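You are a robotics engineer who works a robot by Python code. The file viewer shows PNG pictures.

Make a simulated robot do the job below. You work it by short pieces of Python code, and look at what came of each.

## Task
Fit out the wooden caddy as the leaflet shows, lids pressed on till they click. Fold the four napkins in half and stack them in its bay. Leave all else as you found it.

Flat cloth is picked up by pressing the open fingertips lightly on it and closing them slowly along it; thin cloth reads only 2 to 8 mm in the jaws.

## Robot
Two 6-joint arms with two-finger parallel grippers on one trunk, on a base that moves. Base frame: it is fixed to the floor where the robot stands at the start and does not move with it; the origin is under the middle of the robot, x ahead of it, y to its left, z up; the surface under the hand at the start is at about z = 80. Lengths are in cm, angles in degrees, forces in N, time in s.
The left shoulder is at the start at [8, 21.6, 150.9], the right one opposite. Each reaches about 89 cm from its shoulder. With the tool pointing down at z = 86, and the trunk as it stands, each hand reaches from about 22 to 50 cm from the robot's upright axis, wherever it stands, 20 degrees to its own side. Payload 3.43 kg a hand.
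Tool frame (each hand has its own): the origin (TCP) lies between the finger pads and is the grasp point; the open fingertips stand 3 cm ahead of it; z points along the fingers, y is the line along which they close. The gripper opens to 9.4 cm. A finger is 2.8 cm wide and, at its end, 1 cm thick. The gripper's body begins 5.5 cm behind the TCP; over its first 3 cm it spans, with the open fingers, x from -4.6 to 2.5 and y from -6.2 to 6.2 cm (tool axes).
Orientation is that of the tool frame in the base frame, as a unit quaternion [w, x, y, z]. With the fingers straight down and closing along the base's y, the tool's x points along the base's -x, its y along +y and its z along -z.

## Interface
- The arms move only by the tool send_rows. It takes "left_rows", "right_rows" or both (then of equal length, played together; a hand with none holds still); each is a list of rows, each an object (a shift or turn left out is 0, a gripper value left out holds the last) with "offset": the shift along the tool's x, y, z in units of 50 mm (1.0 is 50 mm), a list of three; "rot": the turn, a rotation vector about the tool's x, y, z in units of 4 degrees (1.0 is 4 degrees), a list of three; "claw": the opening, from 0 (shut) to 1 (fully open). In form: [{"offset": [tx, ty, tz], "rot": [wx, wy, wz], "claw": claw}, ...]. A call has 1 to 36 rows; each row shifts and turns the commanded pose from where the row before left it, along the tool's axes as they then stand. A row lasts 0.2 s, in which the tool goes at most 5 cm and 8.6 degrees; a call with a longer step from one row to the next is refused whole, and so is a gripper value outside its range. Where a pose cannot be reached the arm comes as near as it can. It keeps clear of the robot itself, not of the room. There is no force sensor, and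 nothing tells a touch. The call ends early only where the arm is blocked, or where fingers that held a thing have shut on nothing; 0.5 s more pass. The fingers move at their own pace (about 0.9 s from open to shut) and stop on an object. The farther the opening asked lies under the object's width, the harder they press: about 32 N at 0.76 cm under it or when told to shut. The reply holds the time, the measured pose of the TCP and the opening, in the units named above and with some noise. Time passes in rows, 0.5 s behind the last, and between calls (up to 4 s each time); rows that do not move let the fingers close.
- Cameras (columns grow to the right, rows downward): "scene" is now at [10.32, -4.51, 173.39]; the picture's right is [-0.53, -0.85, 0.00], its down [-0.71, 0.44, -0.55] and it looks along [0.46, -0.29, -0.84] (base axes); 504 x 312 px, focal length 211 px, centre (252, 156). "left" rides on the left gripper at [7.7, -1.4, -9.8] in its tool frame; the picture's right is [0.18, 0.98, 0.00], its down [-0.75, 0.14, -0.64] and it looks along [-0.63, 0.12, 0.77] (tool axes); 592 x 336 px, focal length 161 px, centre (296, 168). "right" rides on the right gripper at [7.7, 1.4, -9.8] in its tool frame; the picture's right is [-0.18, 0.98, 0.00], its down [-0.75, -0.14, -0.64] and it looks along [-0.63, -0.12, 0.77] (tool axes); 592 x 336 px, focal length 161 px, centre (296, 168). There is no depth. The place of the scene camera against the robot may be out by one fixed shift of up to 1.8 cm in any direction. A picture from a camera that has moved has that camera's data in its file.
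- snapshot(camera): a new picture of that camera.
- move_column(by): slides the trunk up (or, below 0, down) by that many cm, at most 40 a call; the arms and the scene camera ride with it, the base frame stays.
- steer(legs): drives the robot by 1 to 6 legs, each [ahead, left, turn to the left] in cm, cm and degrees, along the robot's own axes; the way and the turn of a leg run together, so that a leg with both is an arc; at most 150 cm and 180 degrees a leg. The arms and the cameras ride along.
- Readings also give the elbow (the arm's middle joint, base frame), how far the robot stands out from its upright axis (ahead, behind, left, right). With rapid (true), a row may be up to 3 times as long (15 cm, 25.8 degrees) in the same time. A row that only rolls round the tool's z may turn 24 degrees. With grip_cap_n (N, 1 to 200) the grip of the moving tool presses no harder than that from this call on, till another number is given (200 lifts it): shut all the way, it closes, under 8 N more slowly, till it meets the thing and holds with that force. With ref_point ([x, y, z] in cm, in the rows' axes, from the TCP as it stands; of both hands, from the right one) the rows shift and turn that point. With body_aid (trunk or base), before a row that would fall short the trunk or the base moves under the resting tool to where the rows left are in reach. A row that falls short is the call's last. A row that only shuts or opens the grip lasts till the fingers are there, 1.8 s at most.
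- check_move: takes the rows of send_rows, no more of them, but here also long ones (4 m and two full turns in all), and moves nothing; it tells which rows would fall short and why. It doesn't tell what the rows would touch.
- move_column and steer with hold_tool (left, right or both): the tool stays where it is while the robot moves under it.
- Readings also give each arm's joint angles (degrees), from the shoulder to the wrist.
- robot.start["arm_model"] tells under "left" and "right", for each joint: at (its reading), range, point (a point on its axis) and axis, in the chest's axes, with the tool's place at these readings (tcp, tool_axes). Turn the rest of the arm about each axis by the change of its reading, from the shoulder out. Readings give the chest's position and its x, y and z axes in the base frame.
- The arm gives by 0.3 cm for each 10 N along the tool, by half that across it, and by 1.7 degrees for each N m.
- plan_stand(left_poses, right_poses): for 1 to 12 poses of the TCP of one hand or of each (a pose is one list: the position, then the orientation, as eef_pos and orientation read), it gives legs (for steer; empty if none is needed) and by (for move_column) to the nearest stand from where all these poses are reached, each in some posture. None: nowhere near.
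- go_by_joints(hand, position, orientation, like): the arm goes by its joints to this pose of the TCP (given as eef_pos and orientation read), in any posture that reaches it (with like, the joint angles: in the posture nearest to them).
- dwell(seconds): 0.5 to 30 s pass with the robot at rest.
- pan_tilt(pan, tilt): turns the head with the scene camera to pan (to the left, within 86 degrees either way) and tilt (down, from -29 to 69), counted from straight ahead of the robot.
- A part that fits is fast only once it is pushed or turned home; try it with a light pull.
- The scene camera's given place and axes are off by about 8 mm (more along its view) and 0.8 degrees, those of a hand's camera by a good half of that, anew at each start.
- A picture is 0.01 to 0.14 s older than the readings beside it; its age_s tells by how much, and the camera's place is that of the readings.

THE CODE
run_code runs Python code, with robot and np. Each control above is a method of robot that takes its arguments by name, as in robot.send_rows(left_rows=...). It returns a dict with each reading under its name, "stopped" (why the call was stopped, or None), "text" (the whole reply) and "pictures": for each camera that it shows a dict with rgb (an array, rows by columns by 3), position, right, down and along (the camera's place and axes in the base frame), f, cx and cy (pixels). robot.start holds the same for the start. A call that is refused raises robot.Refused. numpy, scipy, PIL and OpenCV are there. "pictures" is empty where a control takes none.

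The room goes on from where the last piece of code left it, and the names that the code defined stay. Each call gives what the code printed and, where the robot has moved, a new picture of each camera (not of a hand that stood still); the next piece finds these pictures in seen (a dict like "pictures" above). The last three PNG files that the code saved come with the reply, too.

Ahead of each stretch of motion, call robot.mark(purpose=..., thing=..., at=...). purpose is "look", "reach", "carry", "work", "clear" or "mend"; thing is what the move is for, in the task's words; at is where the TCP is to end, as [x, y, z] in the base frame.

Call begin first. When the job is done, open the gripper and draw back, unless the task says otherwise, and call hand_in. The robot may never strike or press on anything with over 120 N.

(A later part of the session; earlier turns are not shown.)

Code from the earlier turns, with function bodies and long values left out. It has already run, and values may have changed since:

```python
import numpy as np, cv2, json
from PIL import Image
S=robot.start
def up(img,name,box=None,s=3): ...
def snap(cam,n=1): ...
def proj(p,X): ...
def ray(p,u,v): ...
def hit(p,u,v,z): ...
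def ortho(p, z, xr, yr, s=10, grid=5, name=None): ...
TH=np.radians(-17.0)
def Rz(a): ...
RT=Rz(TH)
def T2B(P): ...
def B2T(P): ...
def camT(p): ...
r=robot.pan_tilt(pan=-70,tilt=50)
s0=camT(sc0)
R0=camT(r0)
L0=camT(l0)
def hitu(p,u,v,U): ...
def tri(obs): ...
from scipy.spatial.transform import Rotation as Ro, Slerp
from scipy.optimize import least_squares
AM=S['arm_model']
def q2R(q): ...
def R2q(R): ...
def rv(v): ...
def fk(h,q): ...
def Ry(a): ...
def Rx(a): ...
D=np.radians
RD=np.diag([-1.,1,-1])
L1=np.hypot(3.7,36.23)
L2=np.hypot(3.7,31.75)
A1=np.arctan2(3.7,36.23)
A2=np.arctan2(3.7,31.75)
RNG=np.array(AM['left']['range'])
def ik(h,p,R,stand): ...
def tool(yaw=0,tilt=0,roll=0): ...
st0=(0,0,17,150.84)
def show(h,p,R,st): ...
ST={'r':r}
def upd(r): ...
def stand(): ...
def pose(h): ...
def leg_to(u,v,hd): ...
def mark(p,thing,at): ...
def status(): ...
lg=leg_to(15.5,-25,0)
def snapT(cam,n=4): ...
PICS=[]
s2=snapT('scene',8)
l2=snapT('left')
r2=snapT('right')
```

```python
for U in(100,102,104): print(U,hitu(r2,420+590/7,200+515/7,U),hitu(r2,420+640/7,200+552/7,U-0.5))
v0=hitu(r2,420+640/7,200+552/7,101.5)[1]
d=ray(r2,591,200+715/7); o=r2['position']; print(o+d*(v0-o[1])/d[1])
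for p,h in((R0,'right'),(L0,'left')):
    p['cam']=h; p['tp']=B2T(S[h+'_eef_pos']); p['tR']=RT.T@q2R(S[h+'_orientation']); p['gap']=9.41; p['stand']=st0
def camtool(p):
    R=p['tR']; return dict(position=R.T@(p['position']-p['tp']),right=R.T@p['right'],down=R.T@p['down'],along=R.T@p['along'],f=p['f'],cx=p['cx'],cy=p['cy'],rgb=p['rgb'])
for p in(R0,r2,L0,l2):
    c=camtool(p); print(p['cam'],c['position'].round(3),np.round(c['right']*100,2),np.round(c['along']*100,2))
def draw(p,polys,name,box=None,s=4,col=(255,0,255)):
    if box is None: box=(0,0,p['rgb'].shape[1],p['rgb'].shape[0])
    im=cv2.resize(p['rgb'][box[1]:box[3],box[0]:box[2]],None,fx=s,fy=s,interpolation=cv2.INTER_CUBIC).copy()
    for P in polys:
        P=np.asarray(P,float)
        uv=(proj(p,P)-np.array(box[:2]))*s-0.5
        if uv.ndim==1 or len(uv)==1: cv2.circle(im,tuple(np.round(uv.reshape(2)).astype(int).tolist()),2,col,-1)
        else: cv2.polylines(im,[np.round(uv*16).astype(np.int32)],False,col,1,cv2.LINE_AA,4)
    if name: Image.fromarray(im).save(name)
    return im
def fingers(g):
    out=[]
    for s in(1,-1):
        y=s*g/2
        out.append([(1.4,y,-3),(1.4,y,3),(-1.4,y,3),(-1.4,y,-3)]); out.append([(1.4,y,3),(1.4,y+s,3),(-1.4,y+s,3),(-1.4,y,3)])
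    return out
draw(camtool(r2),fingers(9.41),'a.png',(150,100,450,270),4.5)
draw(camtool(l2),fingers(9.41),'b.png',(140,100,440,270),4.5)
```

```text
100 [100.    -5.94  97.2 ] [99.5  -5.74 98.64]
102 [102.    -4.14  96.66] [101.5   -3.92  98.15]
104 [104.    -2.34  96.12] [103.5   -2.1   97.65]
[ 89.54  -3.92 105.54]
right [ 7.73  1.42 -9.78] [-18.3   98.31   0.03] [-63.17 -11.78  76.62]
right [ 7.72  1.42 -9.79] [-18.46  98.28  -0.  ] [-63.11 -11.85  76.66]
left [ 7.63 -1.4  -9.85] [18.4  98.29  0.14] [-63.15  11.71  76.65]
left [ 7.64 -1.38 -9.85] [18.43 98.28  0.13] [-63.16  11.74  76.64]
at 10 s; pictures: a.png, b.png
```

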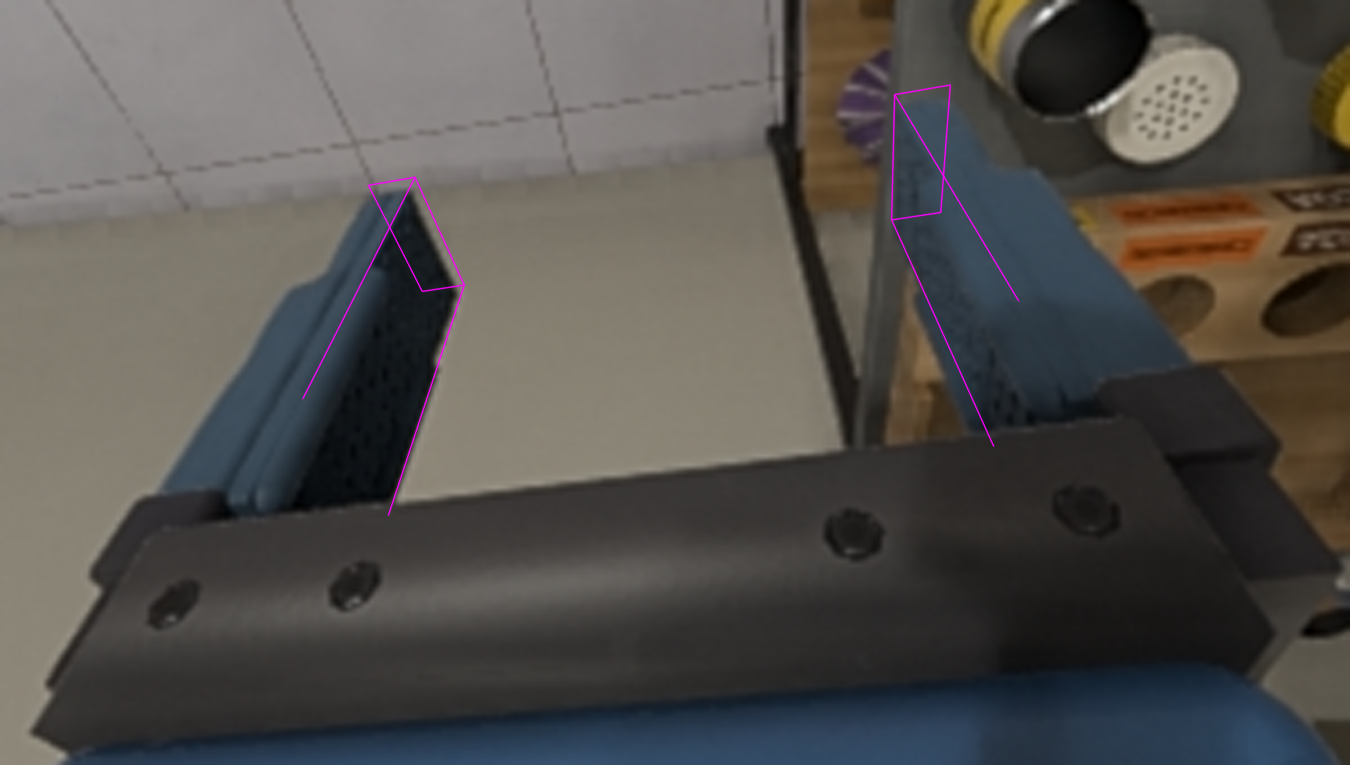

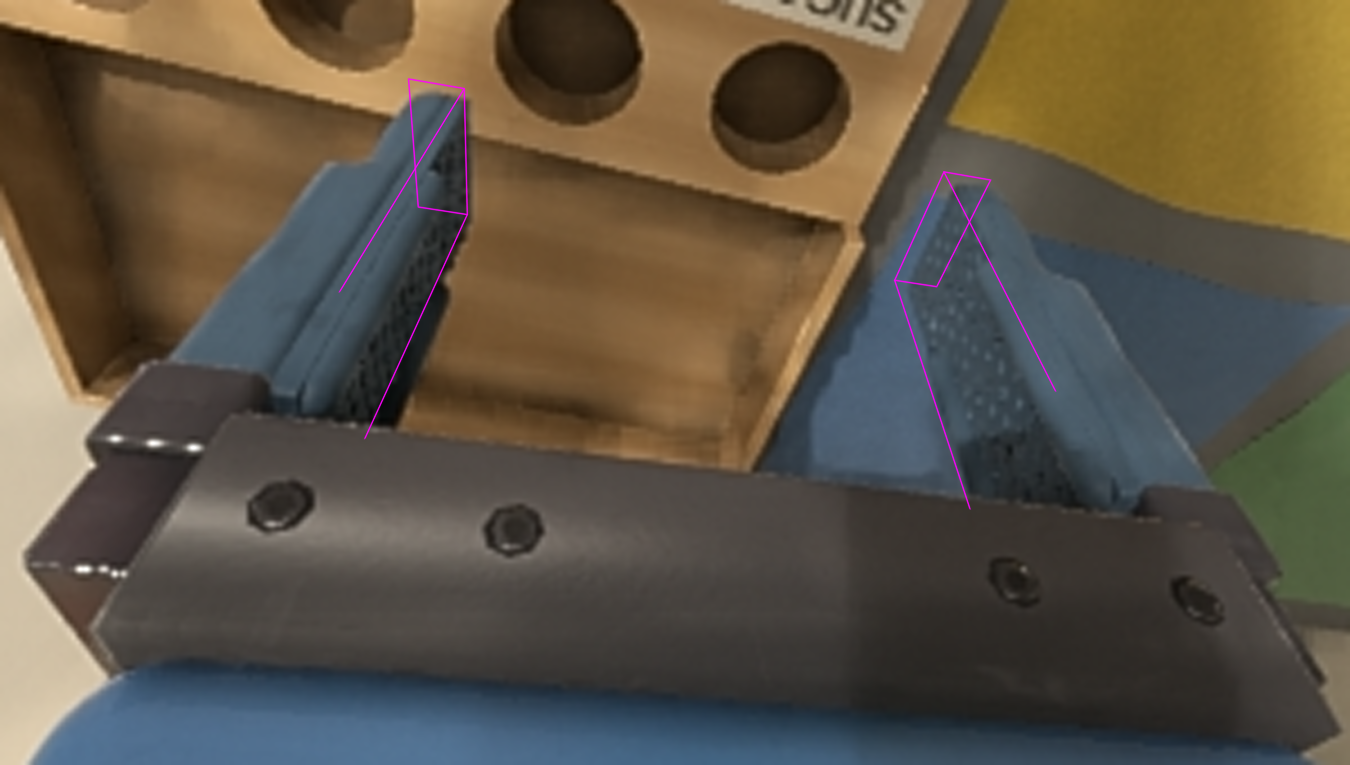

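```python
for p in (R0,L0): PICS.append(p); p['id']=len(PICS)-1
print('cocoa',tri([(R0,195+582/7,85+228/7),(r2,1087/2.3,161/2.3),(s2,817/2.7,676/2.7)]))
print('sesame',tri([(R0,195+192/7,85+356/7),(r2,896/2.3,255/2.3),(s2,885/2.7,643/2.7)]))
print('white lid',tri([(R0,195+523/7,85+447/7),(r2,944/2.3,285/2.3),(s2,820/2.7,619/2.7)]))
print('yellow lid',tri([(R0,195+824/7,85+487/7),(r2,1065/2.3,278/2.3),(l2,654/2.3,61/2.3)]))
print('brown lid',tri([(R0,195+1135/7,85+270/7),(r2,1243/2.3,150/2.3),(s2,706/2.7,665/2.7)]))
print('hole1',tri([(R0,195+967/7,85+754/7),(r2,1101/2.3,377/2.3),(l2,721/2.3,283/2.3),(L0,388/4,437/4)]))
print('hole2',tri([(R0,195+770/7,85+737/7),(r2,1019/2.3,382/2.3),(l2,612/2.3,256/2.3)]))
print('sugar',tri([(L0,490/4,888/4),(r2,420+185/7,200+268/7),(s0,120+722/6,90+115/6)]))
print('cinn',tri([(L0,166/4,826/4),(s0,120+866/6,90+84/6)]))
print('back left top corner',tri([(L0,552/4,817/4),(r2,420+243/7,200+152/7),(s0,120+714/6,90+174/6)]))
print('left wall front top',tri([(l2,140+866/4.5,100+238/4.5),(L0,527/4,568/4),(r2,1137/2.3,412/2.3)]))
print('front left bottom',tri([(l2,803/2.3,212/2.3),(L0,586/4,346/4),(r2,1160/2.3,311/2.3)]))
print('table corner FR',tri([(R0,470/2.3,133/2.3),(r2,819/2.3,73/2.3),(s2,910/2.7,737/2.7)]))
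print('yellow corner',tri([(L0,671/4,494/4),(l2,805/2.3,292/2.3)]), tri([(L0,1146/4,687/4),(l2,1043/2.3,360/2.3)]))
```

```text
cocoa (array([ 47.41, -35.63,  87.32]), [array([0.6, 0.1]), array([-1.1,  3.1]), array([0.3, 1.1])])
sesame (array([ 52.31, -45.72,  87.25]), [array([-0.2,  1.4]), array([-1.3,  3.8]), array([-0.3,  2.2])])
white lid (array([ 57.67, -37.75,  81.78]), [array([0. , 0.5]), array([-0.6,  1.3]), array([-0.2,  0.9])])
yellow lid (array([ 57.73, -27.52,  82.08]), [array([ 0.3, -0.2]), array([ 0.2, -0. ]), array([-0.7,  0.3])])
brown lid (array([ 49.28, -19.75,  81.8 ]), [array([-0.1,  0.4]), array([-1. ,  2.1]), array([-0.1,  1. ])])
hole1 (array([ 68.15, -20.23,  83.99]), [array([-0.1, -0.5]), array([ 0. , -0.4]), array([0.3, 0.8]), array([-1. ,  0.4])])
hole2 (array([ 68.08, -28.01,  84.03]), [array([-0.2, -0.4]), array([0.3, 0.3]), array([0.1, 0.3])])
sugar (array([ 96.23, -17.35,  87.99]), [array([1.3, 3. ]), array([-0.6, -0.1]), array([0.9, 0.9])])
cinn (array([ 96.79, -31.68,  88.  ]), [array([2.5, 3.1]), array([1.1, 0.8])])
back left top corner (array([ 91.3 , -15.39,  85.41]), [array([1.6, 3.1]), array([-0.5,  0.6]), array([1. , 1.3])])
left wall front top (array([ 72.03, -15.5 ,  85.04]), [array([ 0. , -0.2]), array([-1.5,  2.7]), array([-0.5, -2. ])])
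front left bottom (array([ 62.89, -15.44,  80.71]), [array([1.2, 0.6]), array([-1.4,  0.4]), array([-1. , -0.9])])
table corner FR (array([ 41.69, -49.97,  79.26]), [array([-1.7,  1.4]), array([0.2, 3.4]), array([-0.4,  1.9])])
yellow corner (array([ 68.59, -12.47,  80.17]), [array([-0. , -0.1]), array([-0. ,  0.1])]) (array([69.17, 12.51, 80.16]), [array([-0. ,  0.1]), array([-0. , -0.1])])
at 10 s; pictures: none, as the robot has not moved
```

```python
from scipy.ndimage import map_coordinates
NOM={h:camtool(p) for h,p in(('right',r2),('left',l2))}
for h in NOM:
    c=NOM[h]; M=np.stack([c['right'],c['down'],c['along']],1); U_,_,V_=np.linalg.svd(M); c['M']=U_@V_
HE={'left':np.zeros(6),'right':np.zeros(6)}
def cal(p,he=None,dp=None):
    """picture with corrected camera pose"""
    h=p['cam']
    if h=='scene': return p
    e=HE[h] if he is None else he[h]
    R=p['tR']; t=p['tp']
    if dp is None: dp=p.get('dp')
    if dp is not None: R=rv(D(dp[3:]))@R; t=t+dp[:3]
    M=R@rv(D(e[3:]))@NOM[h]['M']
    q=dict(p); q['position']=t+R@(NOM[h]['position']+e[:3]); q['right'],q['down'],q['along']=M.T
    return q
def circ(c,r,n=60,a0=0,a1=360):
    a=D(np.linspace(a0,a1,n)); return np.array(c)+r*np.stack([np.cos(a),np.sin(a),0*a],1)
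def hits(p,uv,z):
    d=p['along']+np.outer((uv[:,0]-p['cx'])/p['f'],p['right'])+np.outer((uv[:,1]-p['cy'])/p['f'],p['down'])
    return p['position']+d*((z-p['position'][2])/d[:,2])[:,None]
def edges(p,c,r,sign,dr=0.5,arcs=((0,360),),step=6,minc=4,ch=None):
    """sign +1: brighter outside, -1: brighter inside, 0: any colour change"""
    q=cal(p); img=p['f32']; out=[]
    for a0,a1 in arcs:
      for a in D(np.arange(a0,a1,step)):
        e=np.array([np.cos(a),np.sin(a),0]); A=proj(q,np.array(c)+(r-dr)*e); B=proj(q,np.array(c)+(r+dr)*e)
        L=np.linalg.norm(B-A); n=max(int(L*5),9); t=np.linspace(0,1,n); uv=A+np.outer(t,B-A)
        if uv.min()<1 or uv[:,0].max()>img.shape[1]-1 or uv[:,1].max()>img.shape[0]-1: continue
        dd=(B-A)/L*0.7
        f=lambda w:np.stack([map_coordinates(img[...,k],[w[:,1]-.5,w[:,0]-.5],order=1) for k in range(3)],1)
        g=f(uv+dd)-f(uv-dd)
        g=np.linalg.norm(g,axis=1)/1.7 if sign==0 else sign*(g.mean(1) if ch is None else g@np.array(ch))
        i=g.argmax()
        if i in(0,n-1) or g[i]<minc: continue
        lo=i;hi=i
        while lo>0 and g[lo-1]>0.6*g[i]: lo-=1
        while hi<n-1 and g[hi+1]>0.6*g[i]: hi+=1
        w=g[lo:hi+1]-0.6*g[i]; out.append((uv[lo:hi+1]*w[:,None]).sum(0)/w.sum())
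    return np.array(out)
def fitc(p,uv,z,r=None,c0=None):
    P=hits(cal(p),uv,z)[:,:2]; c0=P.mean(0) if c0 is None else np.array(c0[:2])
    if r is None:
        s=least_squares(lambda x:np.linalg.norm(P-x[:2],axis=1)-x[2],[*c0,2.5],loss='cauchy',f_scale=0.05); return np.array([*s.x[:2],z]),s.x[2],np.median(abs(s.fun))
    s=least_squares(lambda x:np.linalg.norm(P-x,axis=1)-r,c0,loss='cauchy',f_scale=0.05); return np.array([*s.x,z]),r,np.median(abs(s.fun))
def meas(p,c,r,sign,dr=0.6,fix=False,**k):
    c=np.array(c,float)
    for d_ in(dr,0.35):
        uv=edges(p,c,r,sign,d_,**k); c,r,e=fitc(p,uv,c[2],r if fix else None,c)
    return c,r,e,uv
def drawuv(p,uvs,name,box,s=5,polys=()):
    im=draw(cal(p),polys,None,box,s)
    for uv in uvs:
        for w in uv: cv2.circle(im,tuple(np.round((w-np.array(box[:2]))*s-.5).astype(int).tolist()),1,(0,255,0),-1)
    if name: Image.fromarray(im).save(name)
    return im
OBJ={'h1':[68.2,-20.2,84],'h2':[68.15,-27.95,84],'h3':[68.1,-35.7,84],'h4':[68.05,-43.4,84],
 'cocoa':[47.4,-35.6,87.5],'sesame':[52.3,-45.7,87.5],'wl':[57.7,-37.7,82],'yl':[57.7,-27.5,82],'bl':[49.3,-19.8,82]}
OBS=[]
def add(p,name,r,sign,keep=True,**k):
    c,rr,e,uv=meas(p,OBJ[name],r,sign,**k); print(p['id'],p['cam'],name,c,'r %.2f e %.3f n %d'%(rr,e,len(uv)))
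    if keep: OBS.append((p,name,uv))
    return uv
u1=[add(l2,n,2.5,1) for n in('h1','h2','h3','h4')]
u2=[add(L0,n,2.5,1) for n in('h1','h2')]
u3=[add(R0,n,2.5,1) for n in('h1','h2','h3')]+[add(R0,n,2.1,1,dr=0.8) for n in('cocoa','sesame')]
u4=[add(r2,n,2.5,1) for n in('h1','h2')]+[add(r2,n,2.1,1,dr=0.8) for n in('cocoa','sesame')]
drawuv(l2,u1,'a.png',(110,0,360,150)); drawuv(R0,u3,'b.png',(195,85,375,205),7); drawuv(r2,u4,'c.png',(350,35,570,185),6)
```

```text
1 left h1 [ 68.35 -20.23  84.  ] r 2.53 e 0.015 n 60
1 left h2 [ 68.27 -27.94  84.  ] r 2.53 e 0.014 n 60
1 left h3 [ 68.18 -35.66  84.  ] r 2.54 e 0.013 n 60
1 left h4 [ 68.09 -43.4   84.  ] r 2.55 e 0.014 n 60
4 left h1 [ 68.18 -19.97  84.  ] r 2.54 e 0.009 n 60
4 left h2 [ 68.1  -27.72  84.  ] r 2.54 e 0.013 n 50
3 right h1 [ 68.52 -20.13  84.  ] r 2.53 e 0.025 n 60
3 right h2 [ 68.47 -27.92  84.  ] r 2.52 e 0.021 n 60
3 right h3 [ 68.4  -35.69  84.  ] r 2.51 e 0.019 n 60
3 right cocoa [ 47.38 -35.83  87.5 ] r 2.21 e 0.020 n 60
3 right sesame [ 52.06 -45.66  87.5 ] r 2.22 e 0.027 n 60
2 right h1 [ 68.43 -20.18  84.  ] r 2.55 e 0.017 n 60
2 right h2 [ 68.38 -28.    84.  ] r 2.55 e 0.020 n 60
2 right cocoa [ 47.24 -35.76  87.5 ] r 2.24 e 0.026 n 60
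2 right sesame [ 51.94 -45.62  87.5 ] r 2.25 e 0.030 n 60
at 10 s; pictures: a.png, b.png, c.png
```

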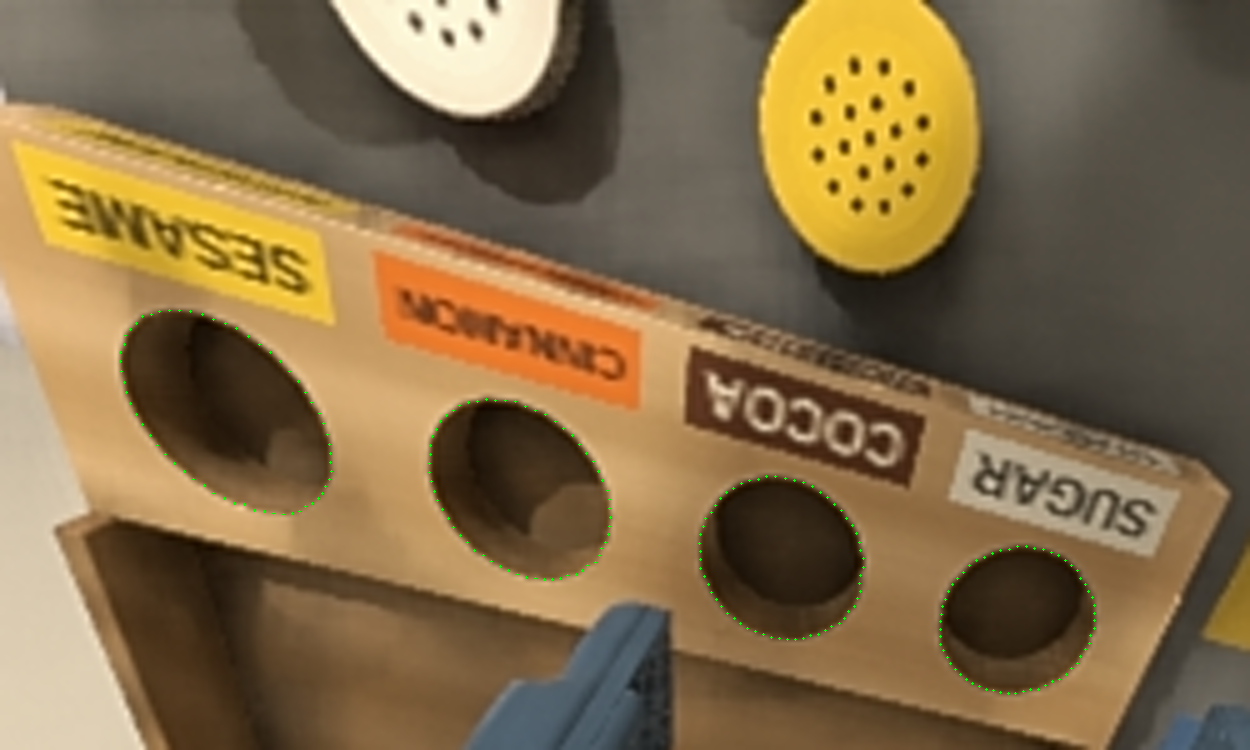

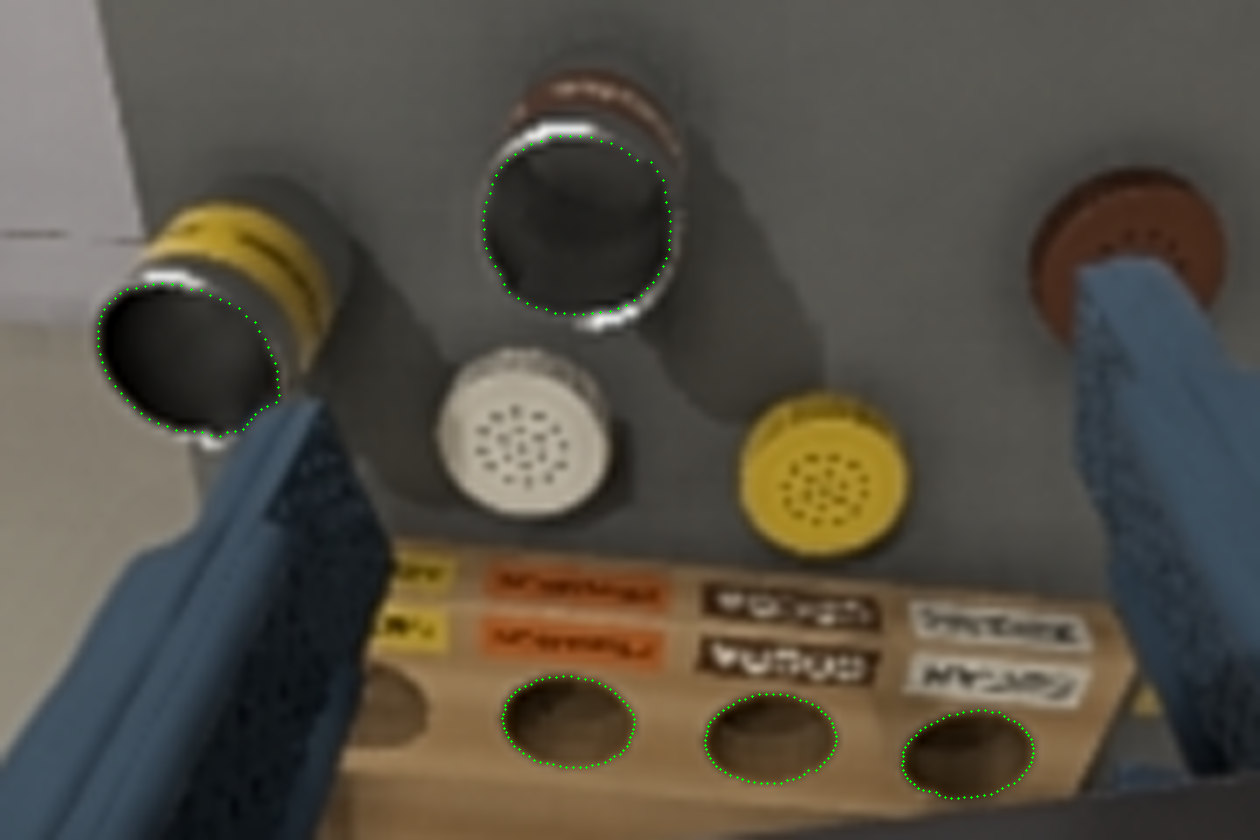

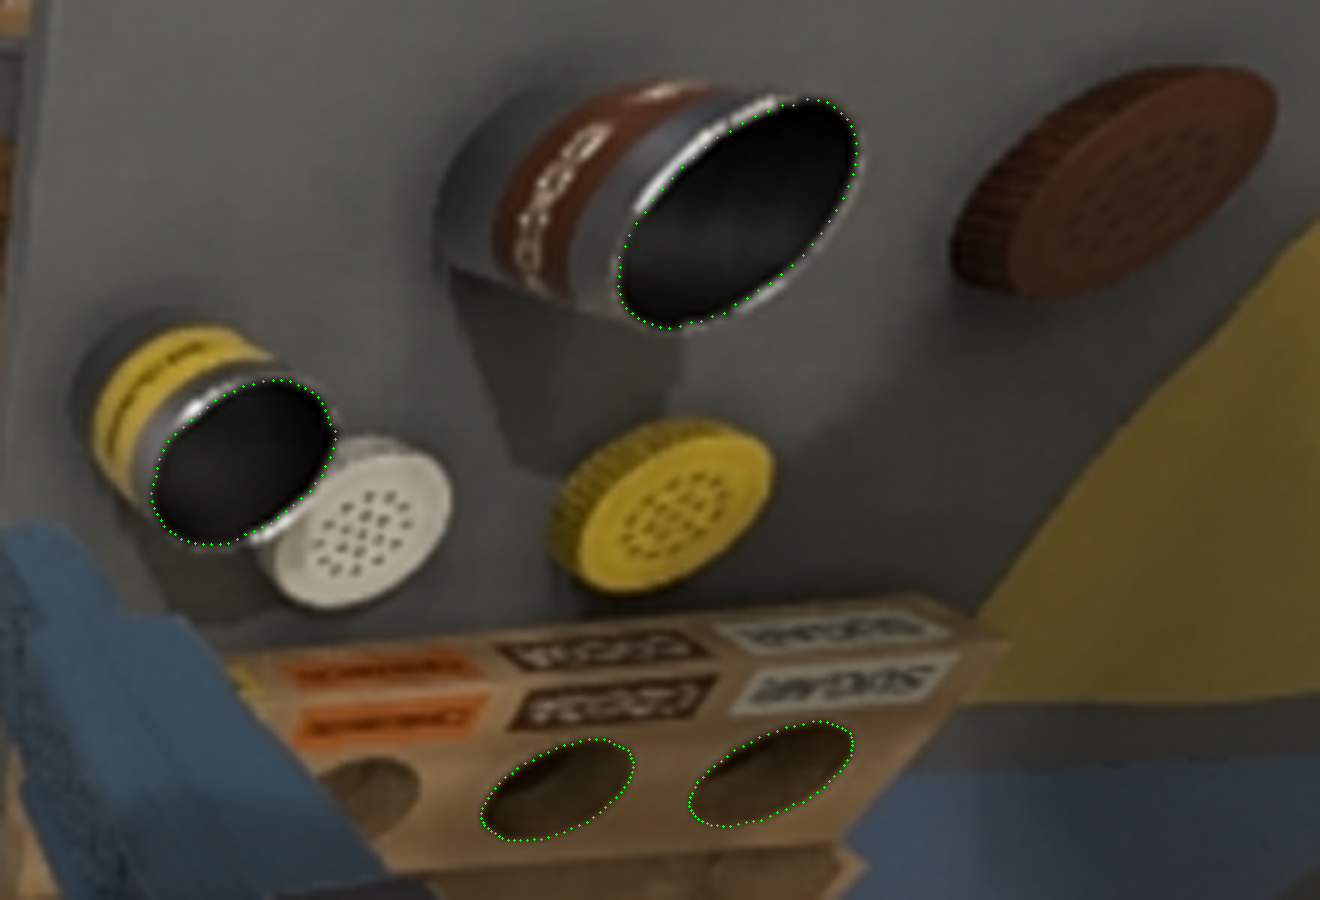

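```python
def retool(p):
    h=p['cam']; M=np.stack([p['right'],p['down'],p['along']],1); U_,_,V_=np.linalg.svd(M); M=U_@V_
    p['tR']=M@NOM[h]['M'].T; p['tp']=p['position']-p['tR']@NOM[h]['position']
for p in(R0,L0,r2,l2): retool(p)
def snapT(cam,n=4):
    ps=[robot.snapshot(camera=cam)['pictures'][cam] for i in range(n)]
    p=dict(ps[-1]); p['f32']=np.mean([q['rgb'] for q in ps],0).astype(np.float32); p['rgb']=p['f32'].round().astype(np.uint8)
    for k in('position','right','down','along'): p[k]=np.mean([q[k] for q in ps],0)
    p=camT(p); p['cam']=cam; p['stand']=stand()
    if cam!='scene': retool(p); p['gap']=ST['r'][cam+'_finger_gap']
    PICS.append(p); p['id']=len(PICS)-1
    return p
GRP={'h1':'hole','h2':'hole','h3':'hole','h4':'hole','cocoa':'rim','sesame':'rim','sugar':'rim','cinn':'rim','wl':'lid','yl':'lid','bl':'lid','ol':'lid'}
GP={'hole':[84,2.53],'rim':[87.5,2.23],'lid':[82,2.6]}
def BA(verbose=True,sp=0.06,sa=0.08):
    names=sorted({o[1] for o in OBS}); grps=sorted({GRP[n] for n in names}); pics=sorted({o[0]['id'] for o in OBS})
    x0=np.concatenate([HE['left'],HE['right']]+[OBJ[n][:2] for n in names]+[GP[g] for g in grps]+[PICS[i].get('dp',np.zeros(6)) for i in pics])
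    def un(x):
        he={'left':x[:6],'right':x[6:12]}; k=12
        ob={n:x[k+2*i:k+2*i+2] for i,n in enumerate(names)}; k+=2*len(names)
        gp={g:x[k+2*i:k+2*i+2] for i,g in enumerate(grps)}; k+=2*len(grps)
        dp={j:x[k+6*i:k+6*i+6] for i,j in enumerate(pics)}
        return he,ob,gp,dp
    def res(x):
        he,ob,gp,dp=un(x); out=[]
        C={j:cal(PICS[j],he,dp[j]) for j in pics}
        for p,n,uv in OBS:
            z,r=gp[GRP[n]]; q=C[p['id']]; P=hits(q,uv,z)
            sc=q['f']/np.linalg.norm(P-q['position'],axis=1)
            e=(np.linalg.norm(P[:,:2]-ob[n],axis=1)-r)*sc/0.3
            out.append(np.sign(e)*np.sqrt(np.log1p(e*e))*0.45)
        for h in he: out.append(he[h]/np.array([.2,.2,.2,.5,.5,.5]))
        for j in pics:
            k=2.5 if abs(PICS[j]['stand'][0])<1 else 1
            out.append(dp[j]/np.array([sp*k,sp*k,sp,sa,sa,sa*k]))
        return np.concatenate(out)
    s=least_squares(res,x0,max_nfev=40); he,ob,gp,dp=un(s.x)
    sd=np.sqrt(np.diag(np.linalg.inv(s.jac.T@s.jac))); she,sob,sgp,_=un(sd)
    for h in he: HE[h]=he[h].copy()
    for g in grps: GP[g]=list(gp[g])
    for n in names: OBJ[n]=[*ob[n],gp[GRP[n]][0]]
    for j in pics: PICS[j]['dp']=dp[j].copy()
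    if verbose:
        for h in he: print(h,he[h],'+-',she[h])
        for g in grps: print(g,gp[g],'+-',sgp[g])
        for n in names: print(n,np.array(OBJ[n]),'+-',sob[n])
        for j in pics[-6:]: print(j,dp[j])
BA()
c=OBJ['cocoa']; s_=OBJ['sesame']
draw(cal(r2),[circ([*k[:2],z],2.35) for k in(c,s_) for z in(80,k[2])],'a.png',(350,35,570,185),6)
for n in('wl','yl','bl'): 
    for p in(R0,r2): add(p,n,2.6,0,keep=False,fix=False,arcs=((-60,60),) if p is R0 else ((0,130),))
add(l2,'yl',2.55,0,keep=False)
draw(cal(r2),[circ([*OBJ[k][:2],z],2.6) for k in('wl','yl','bl') for z in(80,81.9)],'b.png',(350,35,570,185),6)
```

```text
left [-0.08 -0.04 -0.07 -0.1  -0.13 -0.16] +- [0.18 0.17 0.17 0.16 0.34 0.25]
right [ 0.08  0.07  0.07  0.06 -0.08  0.17] +- [0.16 0.16 0.17 0.13 0.26 0.23]
hole [83.83  2.56] +- [0.21 0.01]
rim [87.5   2.22] +- [0.18 0.01]
cocoa [ 47.24 -35.83  87.5 ] +- [0.18 0.16]
h1 [ 68.59 -20.11  83.83] +- [0.24 0.2 ]
h2 [ 68.53 -27.92  83.83] +- [0.23 0.19]
h3 [ 68.46 -35.71  83.83] +- [0.23 0.19]
h4 [ 68.38 -43.51  83.83] +- [0.24 0.2 ]
sesame [ 51.9  -45.65  87.5 ] +- [0.19 0.16]
1 [ 0.01 -0.    0.01  0.01 -0.    0.  ]
2 [ 0.    0.   -0.01 -0.   -0.01 -0.  ]
3 [-0.07 -0.    0.   -0.    0.01 -0.02]
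4 [-0.   -0.02 -0.   -0.   -0.    0.01]
3 right wl [ 57.24 -37.75  82.  ] r 2.76 e 0.015 n 20
2 right wl [ 57.32 -37.95  82.  ] r 2.73 e 0.009 n 22
3 right yl [ 57.85 -27.52  82.  ] r 2.75 e 0.014 n 20
2 right yl [ 57.91 -27.69  82.  ] r 2.71 e 0.021 n 22
3 right bl [ 44.4 -17.8  82. ] r 7.60 e 0.023 n 7
2 right bl [ 49.28 -20.14  82.  ] r 2.69 e 0.020 n 22
1 left yl [ 57.97 -27.46  82.  ] r 2.73 e 0.010 n 46
at 10 s; pictures: a.png, b.png
```

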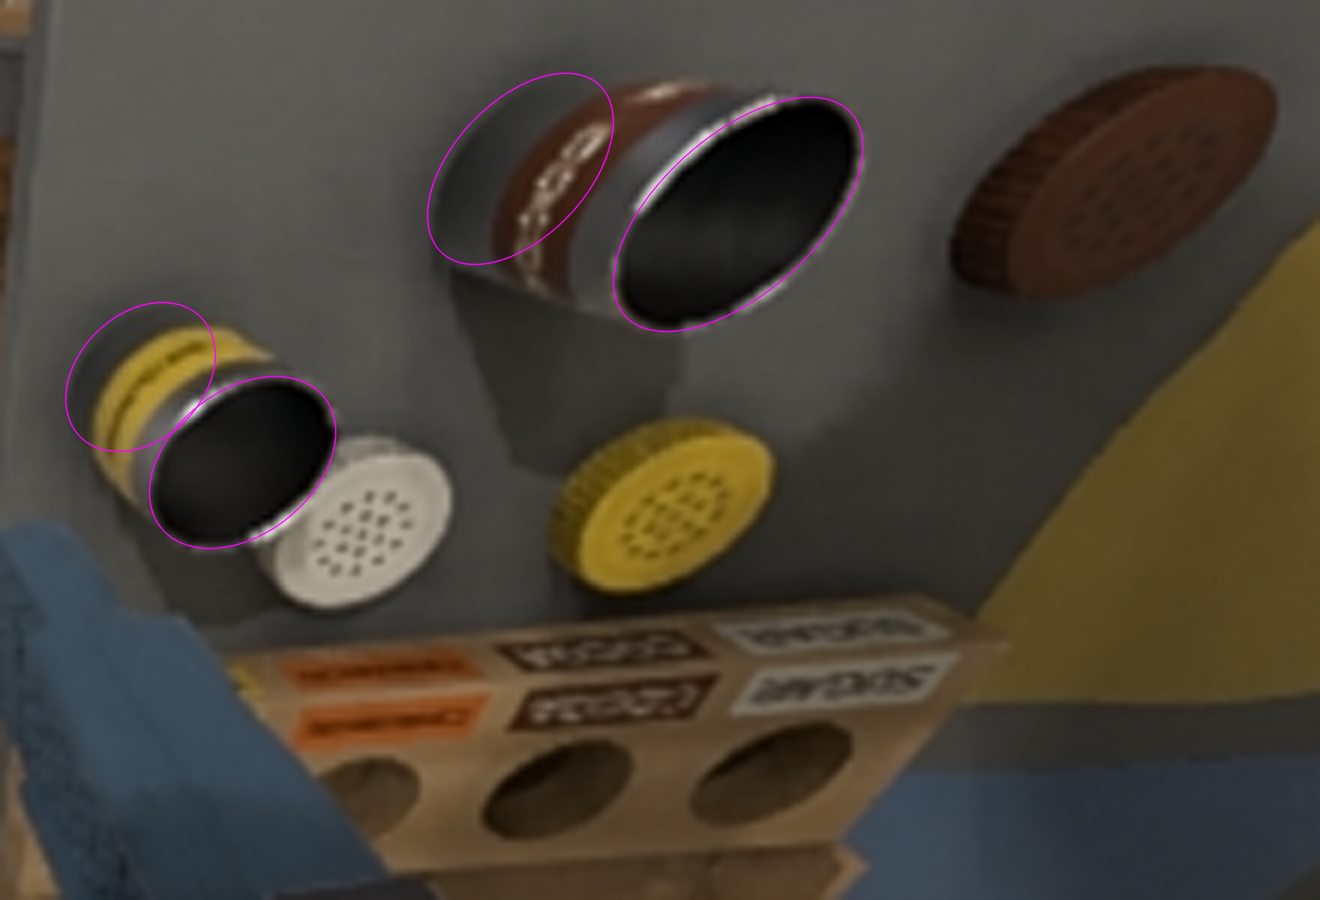

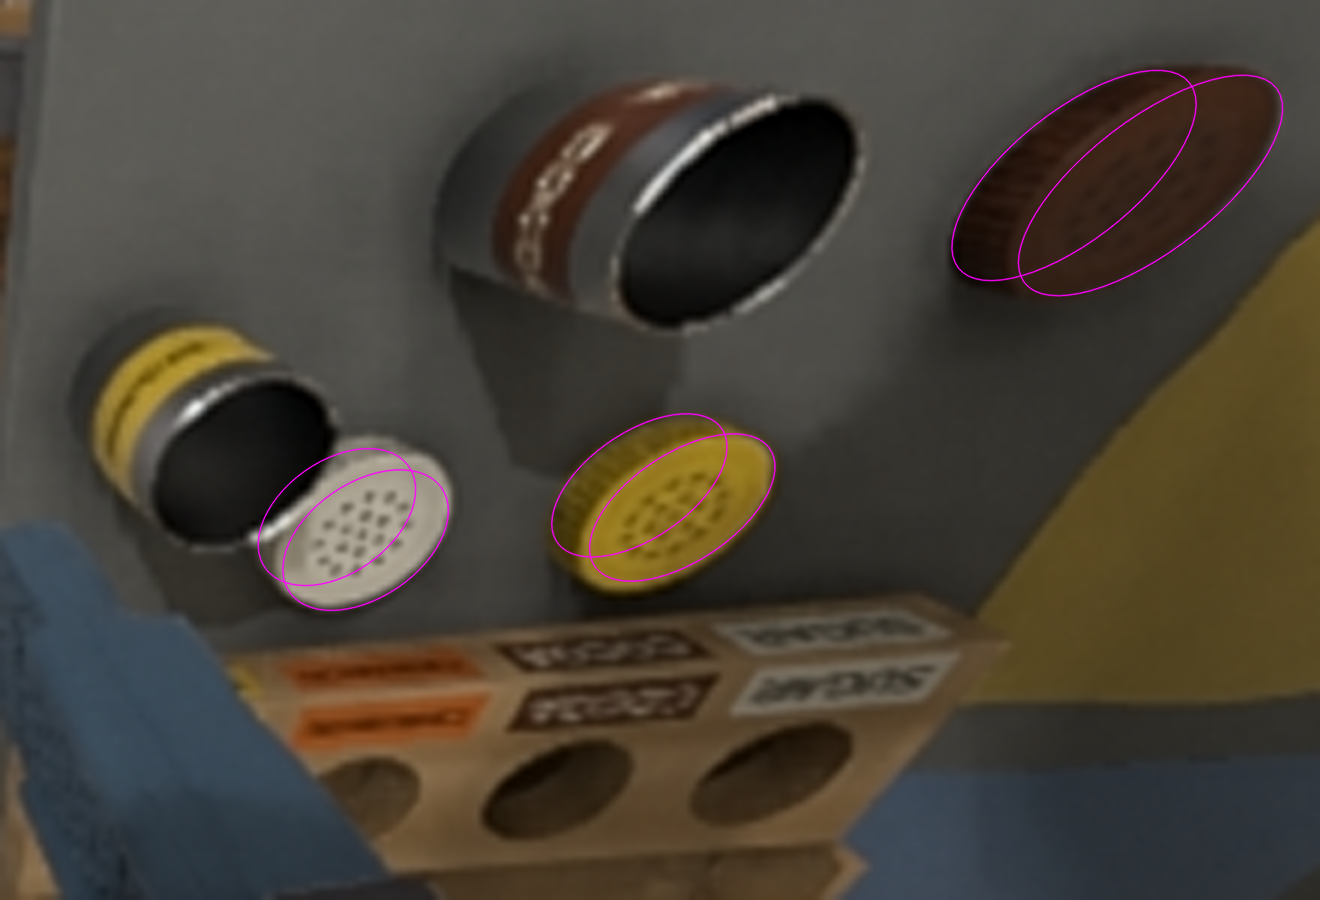

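```python
ZT=80.2
def boxpts(lo,hi,st=1.2):
    ax=[np.linspace(a,b,max(2,int(np.ceil((b-a)/st))+1)) for a,b in zip(lo,hi)]
    G=np.stack(np.meshgrid(*ax,indexing='ij'),-1).reshape(-1,3)
    m=(np.isclose(G,lo)|np.isclose(G,hi)).any(1); return G[m]
BODY=np.vstack([boxpts((-4.6,-6.2,-8.5),(2.5,6.2,-5.5)),boxpts((-4.6,-5,-13.5),(2.9,5,-8.5))])
def campts(h):
    c=NOM[h]; return c['position']+boxpts((-1.7,-1.7,-2.8),(1.7,1.7,0.2))@c['M'].T
CAMP={h:campts(h) for h in NOM}
def fingpts(g):
    o=[]
    for s in(1,-1):
        for z in np.arange(3,-5.6,-0.5):
            th=1.0 if z>1.2 else min(2.3,1.6+(1.2-z)*0.1); w=1.3 if z>1.2 else 1.4
            for x in(-w,0,w):
                for y in(0,th): o.append((x,s*(g/2+y),z))
    return np.array(o)
def sdbox(lo,hi):
    c=(np.array(lo)+hi)/2; e=(np.array(hi)-lo)/2
    def f(P):
        q=abs(P-c)-e; return np.linalg.norm(np.maximum(q,0),axis=1)+np.minimum(q.max(1),0)
    return f
def sdcyl(c,r,z0,z1):
    def f(P):
        q=np.stack([np.linalg.norm(P[:,:2]-np.array(c[:2]),axis=1)-r,abs(P[:,2]-(z0+z1)/2)-(z1-z0)/2],1)
        return np.linalg.norm(np.maximum(q,0),axis=1)+np.minimum(q.max(1),0)
    return f
def sdcap(a,b,r):
    a=np.array(a,float);b=np.array(b,float)
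    def f(P):
        t=np.clip((P-a)@(b-a)/((b-a)@(b-a)),0,1); return np.linalg.norm(P-a-np.outer(t,b-a),axis=1)-r
    return f
ENV={'table':sdbox((41.5,-49.8,70),(102,42.5,ZT)),'wall':sdbox((101.7,-200,0),(150,200,250)),
 'shelf':sdbox((79.5,-50.5,108.5),(103,3,110.6)),'leaflet':sdbox((82,-46,110),(103,-3,150)),
 'strutL':sdcap((102,-3.5,97),(85,-3.5,108.5),1.2),'strutR':sdcap((102,-44,97),(85,-44,108.5),1.2),
 'block':sdbox((62.8,-48.3,80),(72.3,-15.4,83.9)),'bayfloor':sdbox((72,-48.3,80),(91.8,-15.4,81.3)),
 'wallL':sdbox((72,-16.3,80),(91.8,-15.3,85.4)),'wallR':sdbox((72,-48.4,80),(91.8,-47.3,85.4)),'wallB':sdbox((90.6,-48.4,80),(91.8,-15.3,85.4))}
OBJ.update({'sugar':[96.8,-17.4,87.5],'cinn':[97.2,-31.7,87.5],'ol':[97.6,-44,81.85],'wl':[57.35,-37.8,81.85],'yl':[57.95,-27.5,81.85],'bl':[49.3,-20,81.85]})
for n in('cocoa','sesame','sugar','cinn'): ENV[n]=sdcyl(OBJ[n],2.4,80,87.5)
for n in('wl','yl','bl','ol'): ENV[n]=sdcyl(OBJ[n],2.75,80,81.9)
def parts(h,p,R,g,st,qprev=None,held=None):
    s=ik(h,p,R,st)
    P={'finger':(p+fingpts(g)@R.T,0),'body':(p+BODY@R.T,0),'cam':(p+CAMP[h]@R.T,0),'wrist':(p+np.outer(np.linspace(-20.5,-15,4),R[:,2]),4.1)}
    if held is not None: P['held']=(p+held@R.T,0)
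    if not s: return P,None,-99,99
    q,m,E,W,d=min(s,key=lambda k:abs(k[0]-qprev).max()) if qprev is not None else max(s,key=lambda k:k[1])
    Sh=np.array([st[0],st[1],st[3]])+Rz(D(st[2]))@np.array([7.97,21.56*(1 if h=='left' else -1),0])
    P['fore']=(np.linspace(E,W,10),4.5); P['upper']=(np.linspace(Sh,E,8),6)
    return P,q,m,d
def plan(wps,v=3.5,w=7,T=1.6,start=None):
    """wps: list of dicts {'left':(p,R[,gap]),'right':..., 'v':speed cm/row,'n':rows}; returns {hand:[(p,R,gap)]} incl. start"""
    hs=[h for h in('left','right') if any(h in k for k in wps)]
    cur={h:(*(start[h] if start and h in start else pose(h))[:2],GAP[h]) for h in hs}
    K={h:[cur[h]] for h in hs}; ts=[0]
    for k in wps:
        dt=0
        for h in hs:
            a=K[h][-1]; b=k.get(h,a)
            b=(np.array(b[0],float) if b[0] is not None else a[0],b[1] if b[1] is not None else a[1],b[2] if len(b)>2 else a[2]); K[h].append(b)
            dt=max(dt,np.linalg.norm(b[0]-a[0])/k.get('v',v),np.degrees(Ro.from_matrix(a[1].T@b[1]).magnitude())/k.get('w',w))
        ts.append(ts[-1]+max(dt,k.get('n',0),1e-3))
    ts=np.array(ts); N=max(1,int(np.ceil(ts[-1]+T-1e-6))); out={}
    tt=np.linspace(-T/2,ts[-1]+T/2,N+1)[:,None]+np.linspace(-T/2,T/2,15)[None]
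    tt=np.clip(tt,0,ts[-1])
    for h in hs:
        Pp=np.array([[*a[0],a[2]] for a in K[h]]); sl=Slerp(ts,Ro.from_matrix([a[1] for a in K[h]]))
        out[h]=[]
        for t in tt:
            x=np.array([np.interp(t,ts,Pp[:,j]).mean() for j in range(4)])
            out[h].append((x[:3],sl(t).mean().as_matrix(),x[3]))
    return out
GAP={'left':9.4,'right':9.4}
def rows(tr):
    o=[]
    for (p0,R0_,g0),(p1,R1,g1) in zip(tr[:-1],tr[1:]):
        d={'offset':(R0_.T@(p1-p0)/5).tolist(),'rot':(np.degrees(Ro.from_matrix(R0_.T@R1).as_rotvec())/4).tolist()}
        if abs(g1-g0)>1e-6: d['claw']=float(np.clip(g1/9.4,0,1))
        o.append(d)
    return o
def check(tr,st=None,skip=(),held={},gap={},q0={},lim=2.0,other=True):
    st=st or stand(); best={}; n=len(next(iter(tr.values()))); PP={}
    for h in('left','right'):
        q=np.array(q0.get(h,ST['r'][h+'_joint angles'])); mm=99; dm=0; jump=0; PP[h]=[]
        if h not in tr:
            if other: PP[h]=[parts(h,*pose(h),GAP[h],stand(),q)[0]]*n
            continue
        for i,(p,R,g) in enumerate(tr[h]):
            P,qn,m,d=parts(h,p,R,gap.get(h,g),st,q,held.get(h)); PP[h].append(P)
            if qn is not None:
                if i: jump=max(jump,abs(qn-q).max())
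                q=qn
            if m<mm: mm=m; mi=i; mq=q
            dm=max(dm,d)
            for pn,(X,r_) in P.items():
                for en,f in ENV.items():
                    if en in skip: continue
                    c=f(X).min()-r_
                    if c<best.get((h,pn,en),(lim,))[0]: best[(h,pn,en)]=(c,i)
        print(h,'rows',n-1,'min margin %.0f at %d'%(mm,mi),mq.round(0),'max d %.1f'%dm,'max jump %.0f'%jump,'end q',q.round(0))
    if PP['left'] and PP['right']:
        from scipy.spatial.distance import cdist
        b=(99,)
        for i in range(n):
            for a,(X,r1) in PP['left'][i].items():
                for c,(Y,r2_) in PP['right'][i].items():
                    b=min(b,(cdist(X[::2],Y[::2]).min()-r1-r2_,i,a,c))
        print('  arms apart %.1f'%b[0],b[1:])
    print('  close:',['%s %s-%s %.1f@%d'%(k[0][0],k[1],k[2],*v) for k,v in sorted(best.items(),key=lambda k:k[1])])
CMD={}
def go(tr,**kw):
    n=len(next(iter(tr.values())))-1; R_={h:rows(tr[h]) for h in tr}
    k=int(np.ceil(n/36)); cuts=np.linspace(0,n,k+1).round().astype(int)
    for a,b in zip(cuts[:-1],cuts[1:]):
        r=upd(robot.send_rows(**{h+'_rows':R_[h][a:b] for h in tr},**kw))
        if r['stopped']: break
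    for h in tr:
        GAP[h]=tr[h][-1][2]; CMD[h]=tr[h][-1][:2]; p,R=pose(h)
        print(h,'at',p,'err',p-CMD[h][0],'rot err',np.degrees(Ro.from_matrix(R@CMD[h][1].T).as_rotvec()),'gap',r[h+'_finger_gap'])
    if r['stopped']: print('STOPPED',r['stopped'])
    print('t',r['t'],'trunk %.2f'%stand()[3])
    return not r['stopped']
def grip(gaps,cap=None):
    kw={'grip_cap_n':cap} if cap else {}
    r=upd(robot.send_rows(**{h+'_rows':[{'claw':float(g/9.4)}] for h,g in gaps.items()},**kw))
    for h,g in gaps.items(): GAP[h]=g; print(h,'gap',r[h+'_finger_gap'],pose(h)[0],r['stopped'])
p,R=L0['tp'],L0['tR']
a=draw(s0,[[x] for x in p+CAMP['left']@R.T],None,(170,125,240,195),9)
b=draw(s0,[[x] for x in p+BODY[::2]@R.T],None,(170,125,240,195),9)
p,R=r2['tp'],r2['tR']
c=draw(s2,[[x] for x in p+CAMP['right']@R.T],None,(355,185,425,255),9)
d=draw(s2,[[x] for x in p+BODY[::2]@R.T],None,(355,185,425,255),9)
Image.fromarray(np.vstack([np.hstack([a,b]),np.hstack([c,d])])).save('a.png')
```

```text
at 10 s; pictures: a.png
```

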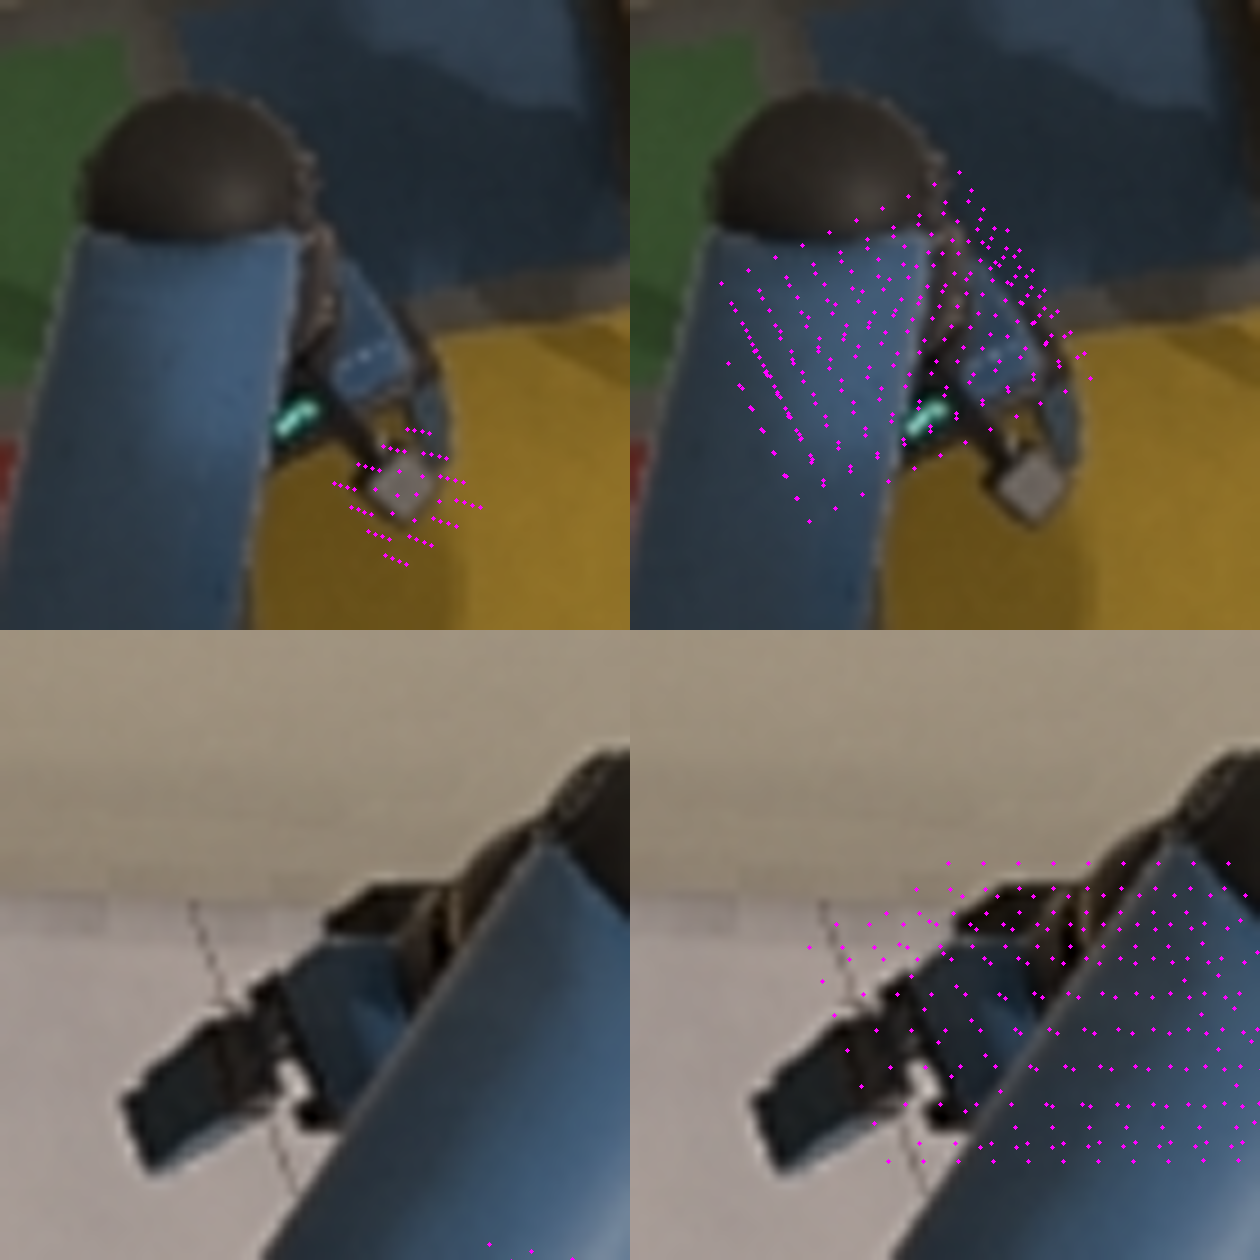

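```python
def campts(h):
    c=NOM[h]; return np.vstack([c['position']+boxpts((-1.35,-1.35,-2.3),(1.35,1.35,0.2))@c['M'].T, np.linspace(c['position']+[0.5,0,-1.5],[2.5,0,-13],5)])
CAMP={h:campts(h) for h in NOM}
c=OBJ['cocoa']
tr=plan([{'right':((c[0],c[1]-6,98),tool(0,0),7.5),'left':((63,-2,113),tool(0,25))},
         {'right':((c[0],c[1],93.5),tool(0,0),7.2),'left':((62,10,122),tool(0,45))}])
check(tr)
print(robot.check_move(**{h+'_rows':rows(tr[h]) for h in tr})['text'])
```

```text
left rows 14 min margin 11 at 14 [  9.   3.   0. 136.   9. -95.  -8.] max d 62.5 max jump 10 end q [  9.   3.   0. 136.   9. -95.  -8.]
right rows 14 min margin 1 at 0 [  43.   -1.    0.  115.   -0. -114.  -43.] max d 44.8 max jump 6 end q [ -4. -16.   0. 111.  -0. -95.   8.]
  arms apart 24.6 (0, 'upper', 'upper')
  close: []
every row is in reach
at 10 s; pictures: scene
```

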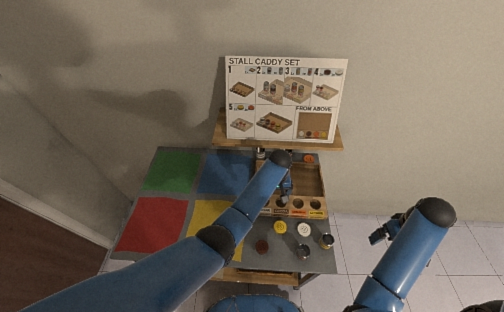

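```python
mark('reach','cocoa shaker',(c[0],c[1],93.5))
go(tr)
r3=snapT('right'); l3=snapT('left')
u=[add(r3,'cocoa',2.22,1),add(r3,'sesame',2.22,1)]
drawuv(r3,u,'a.png',(120,0,480,230),3.8)
up(l3['rgb'],'b.png',None,2.3)
```

```text
left at [ 61.99  10.02 122.06] err [-0.01  0.02  0.06] rot err [-0.01  0.17 -0.18] gap 9.41
right at [ 47.24 -35.8   93.53] err [0.   0.02 0.03] rot err [ 0.15 -0.21 -0.25] gap 7.21
t 12.9 trunk 150.84
5 right cocoa [ 47.22 -35.98  87.5 ] r 2.25 e 0.010 n 59
5 right sesame [ 52.13 -45.67  87.5 ] r 2.46 e 0.045 n 32
at 13 s; pictures: scene, right, left, a.png, b.png
```

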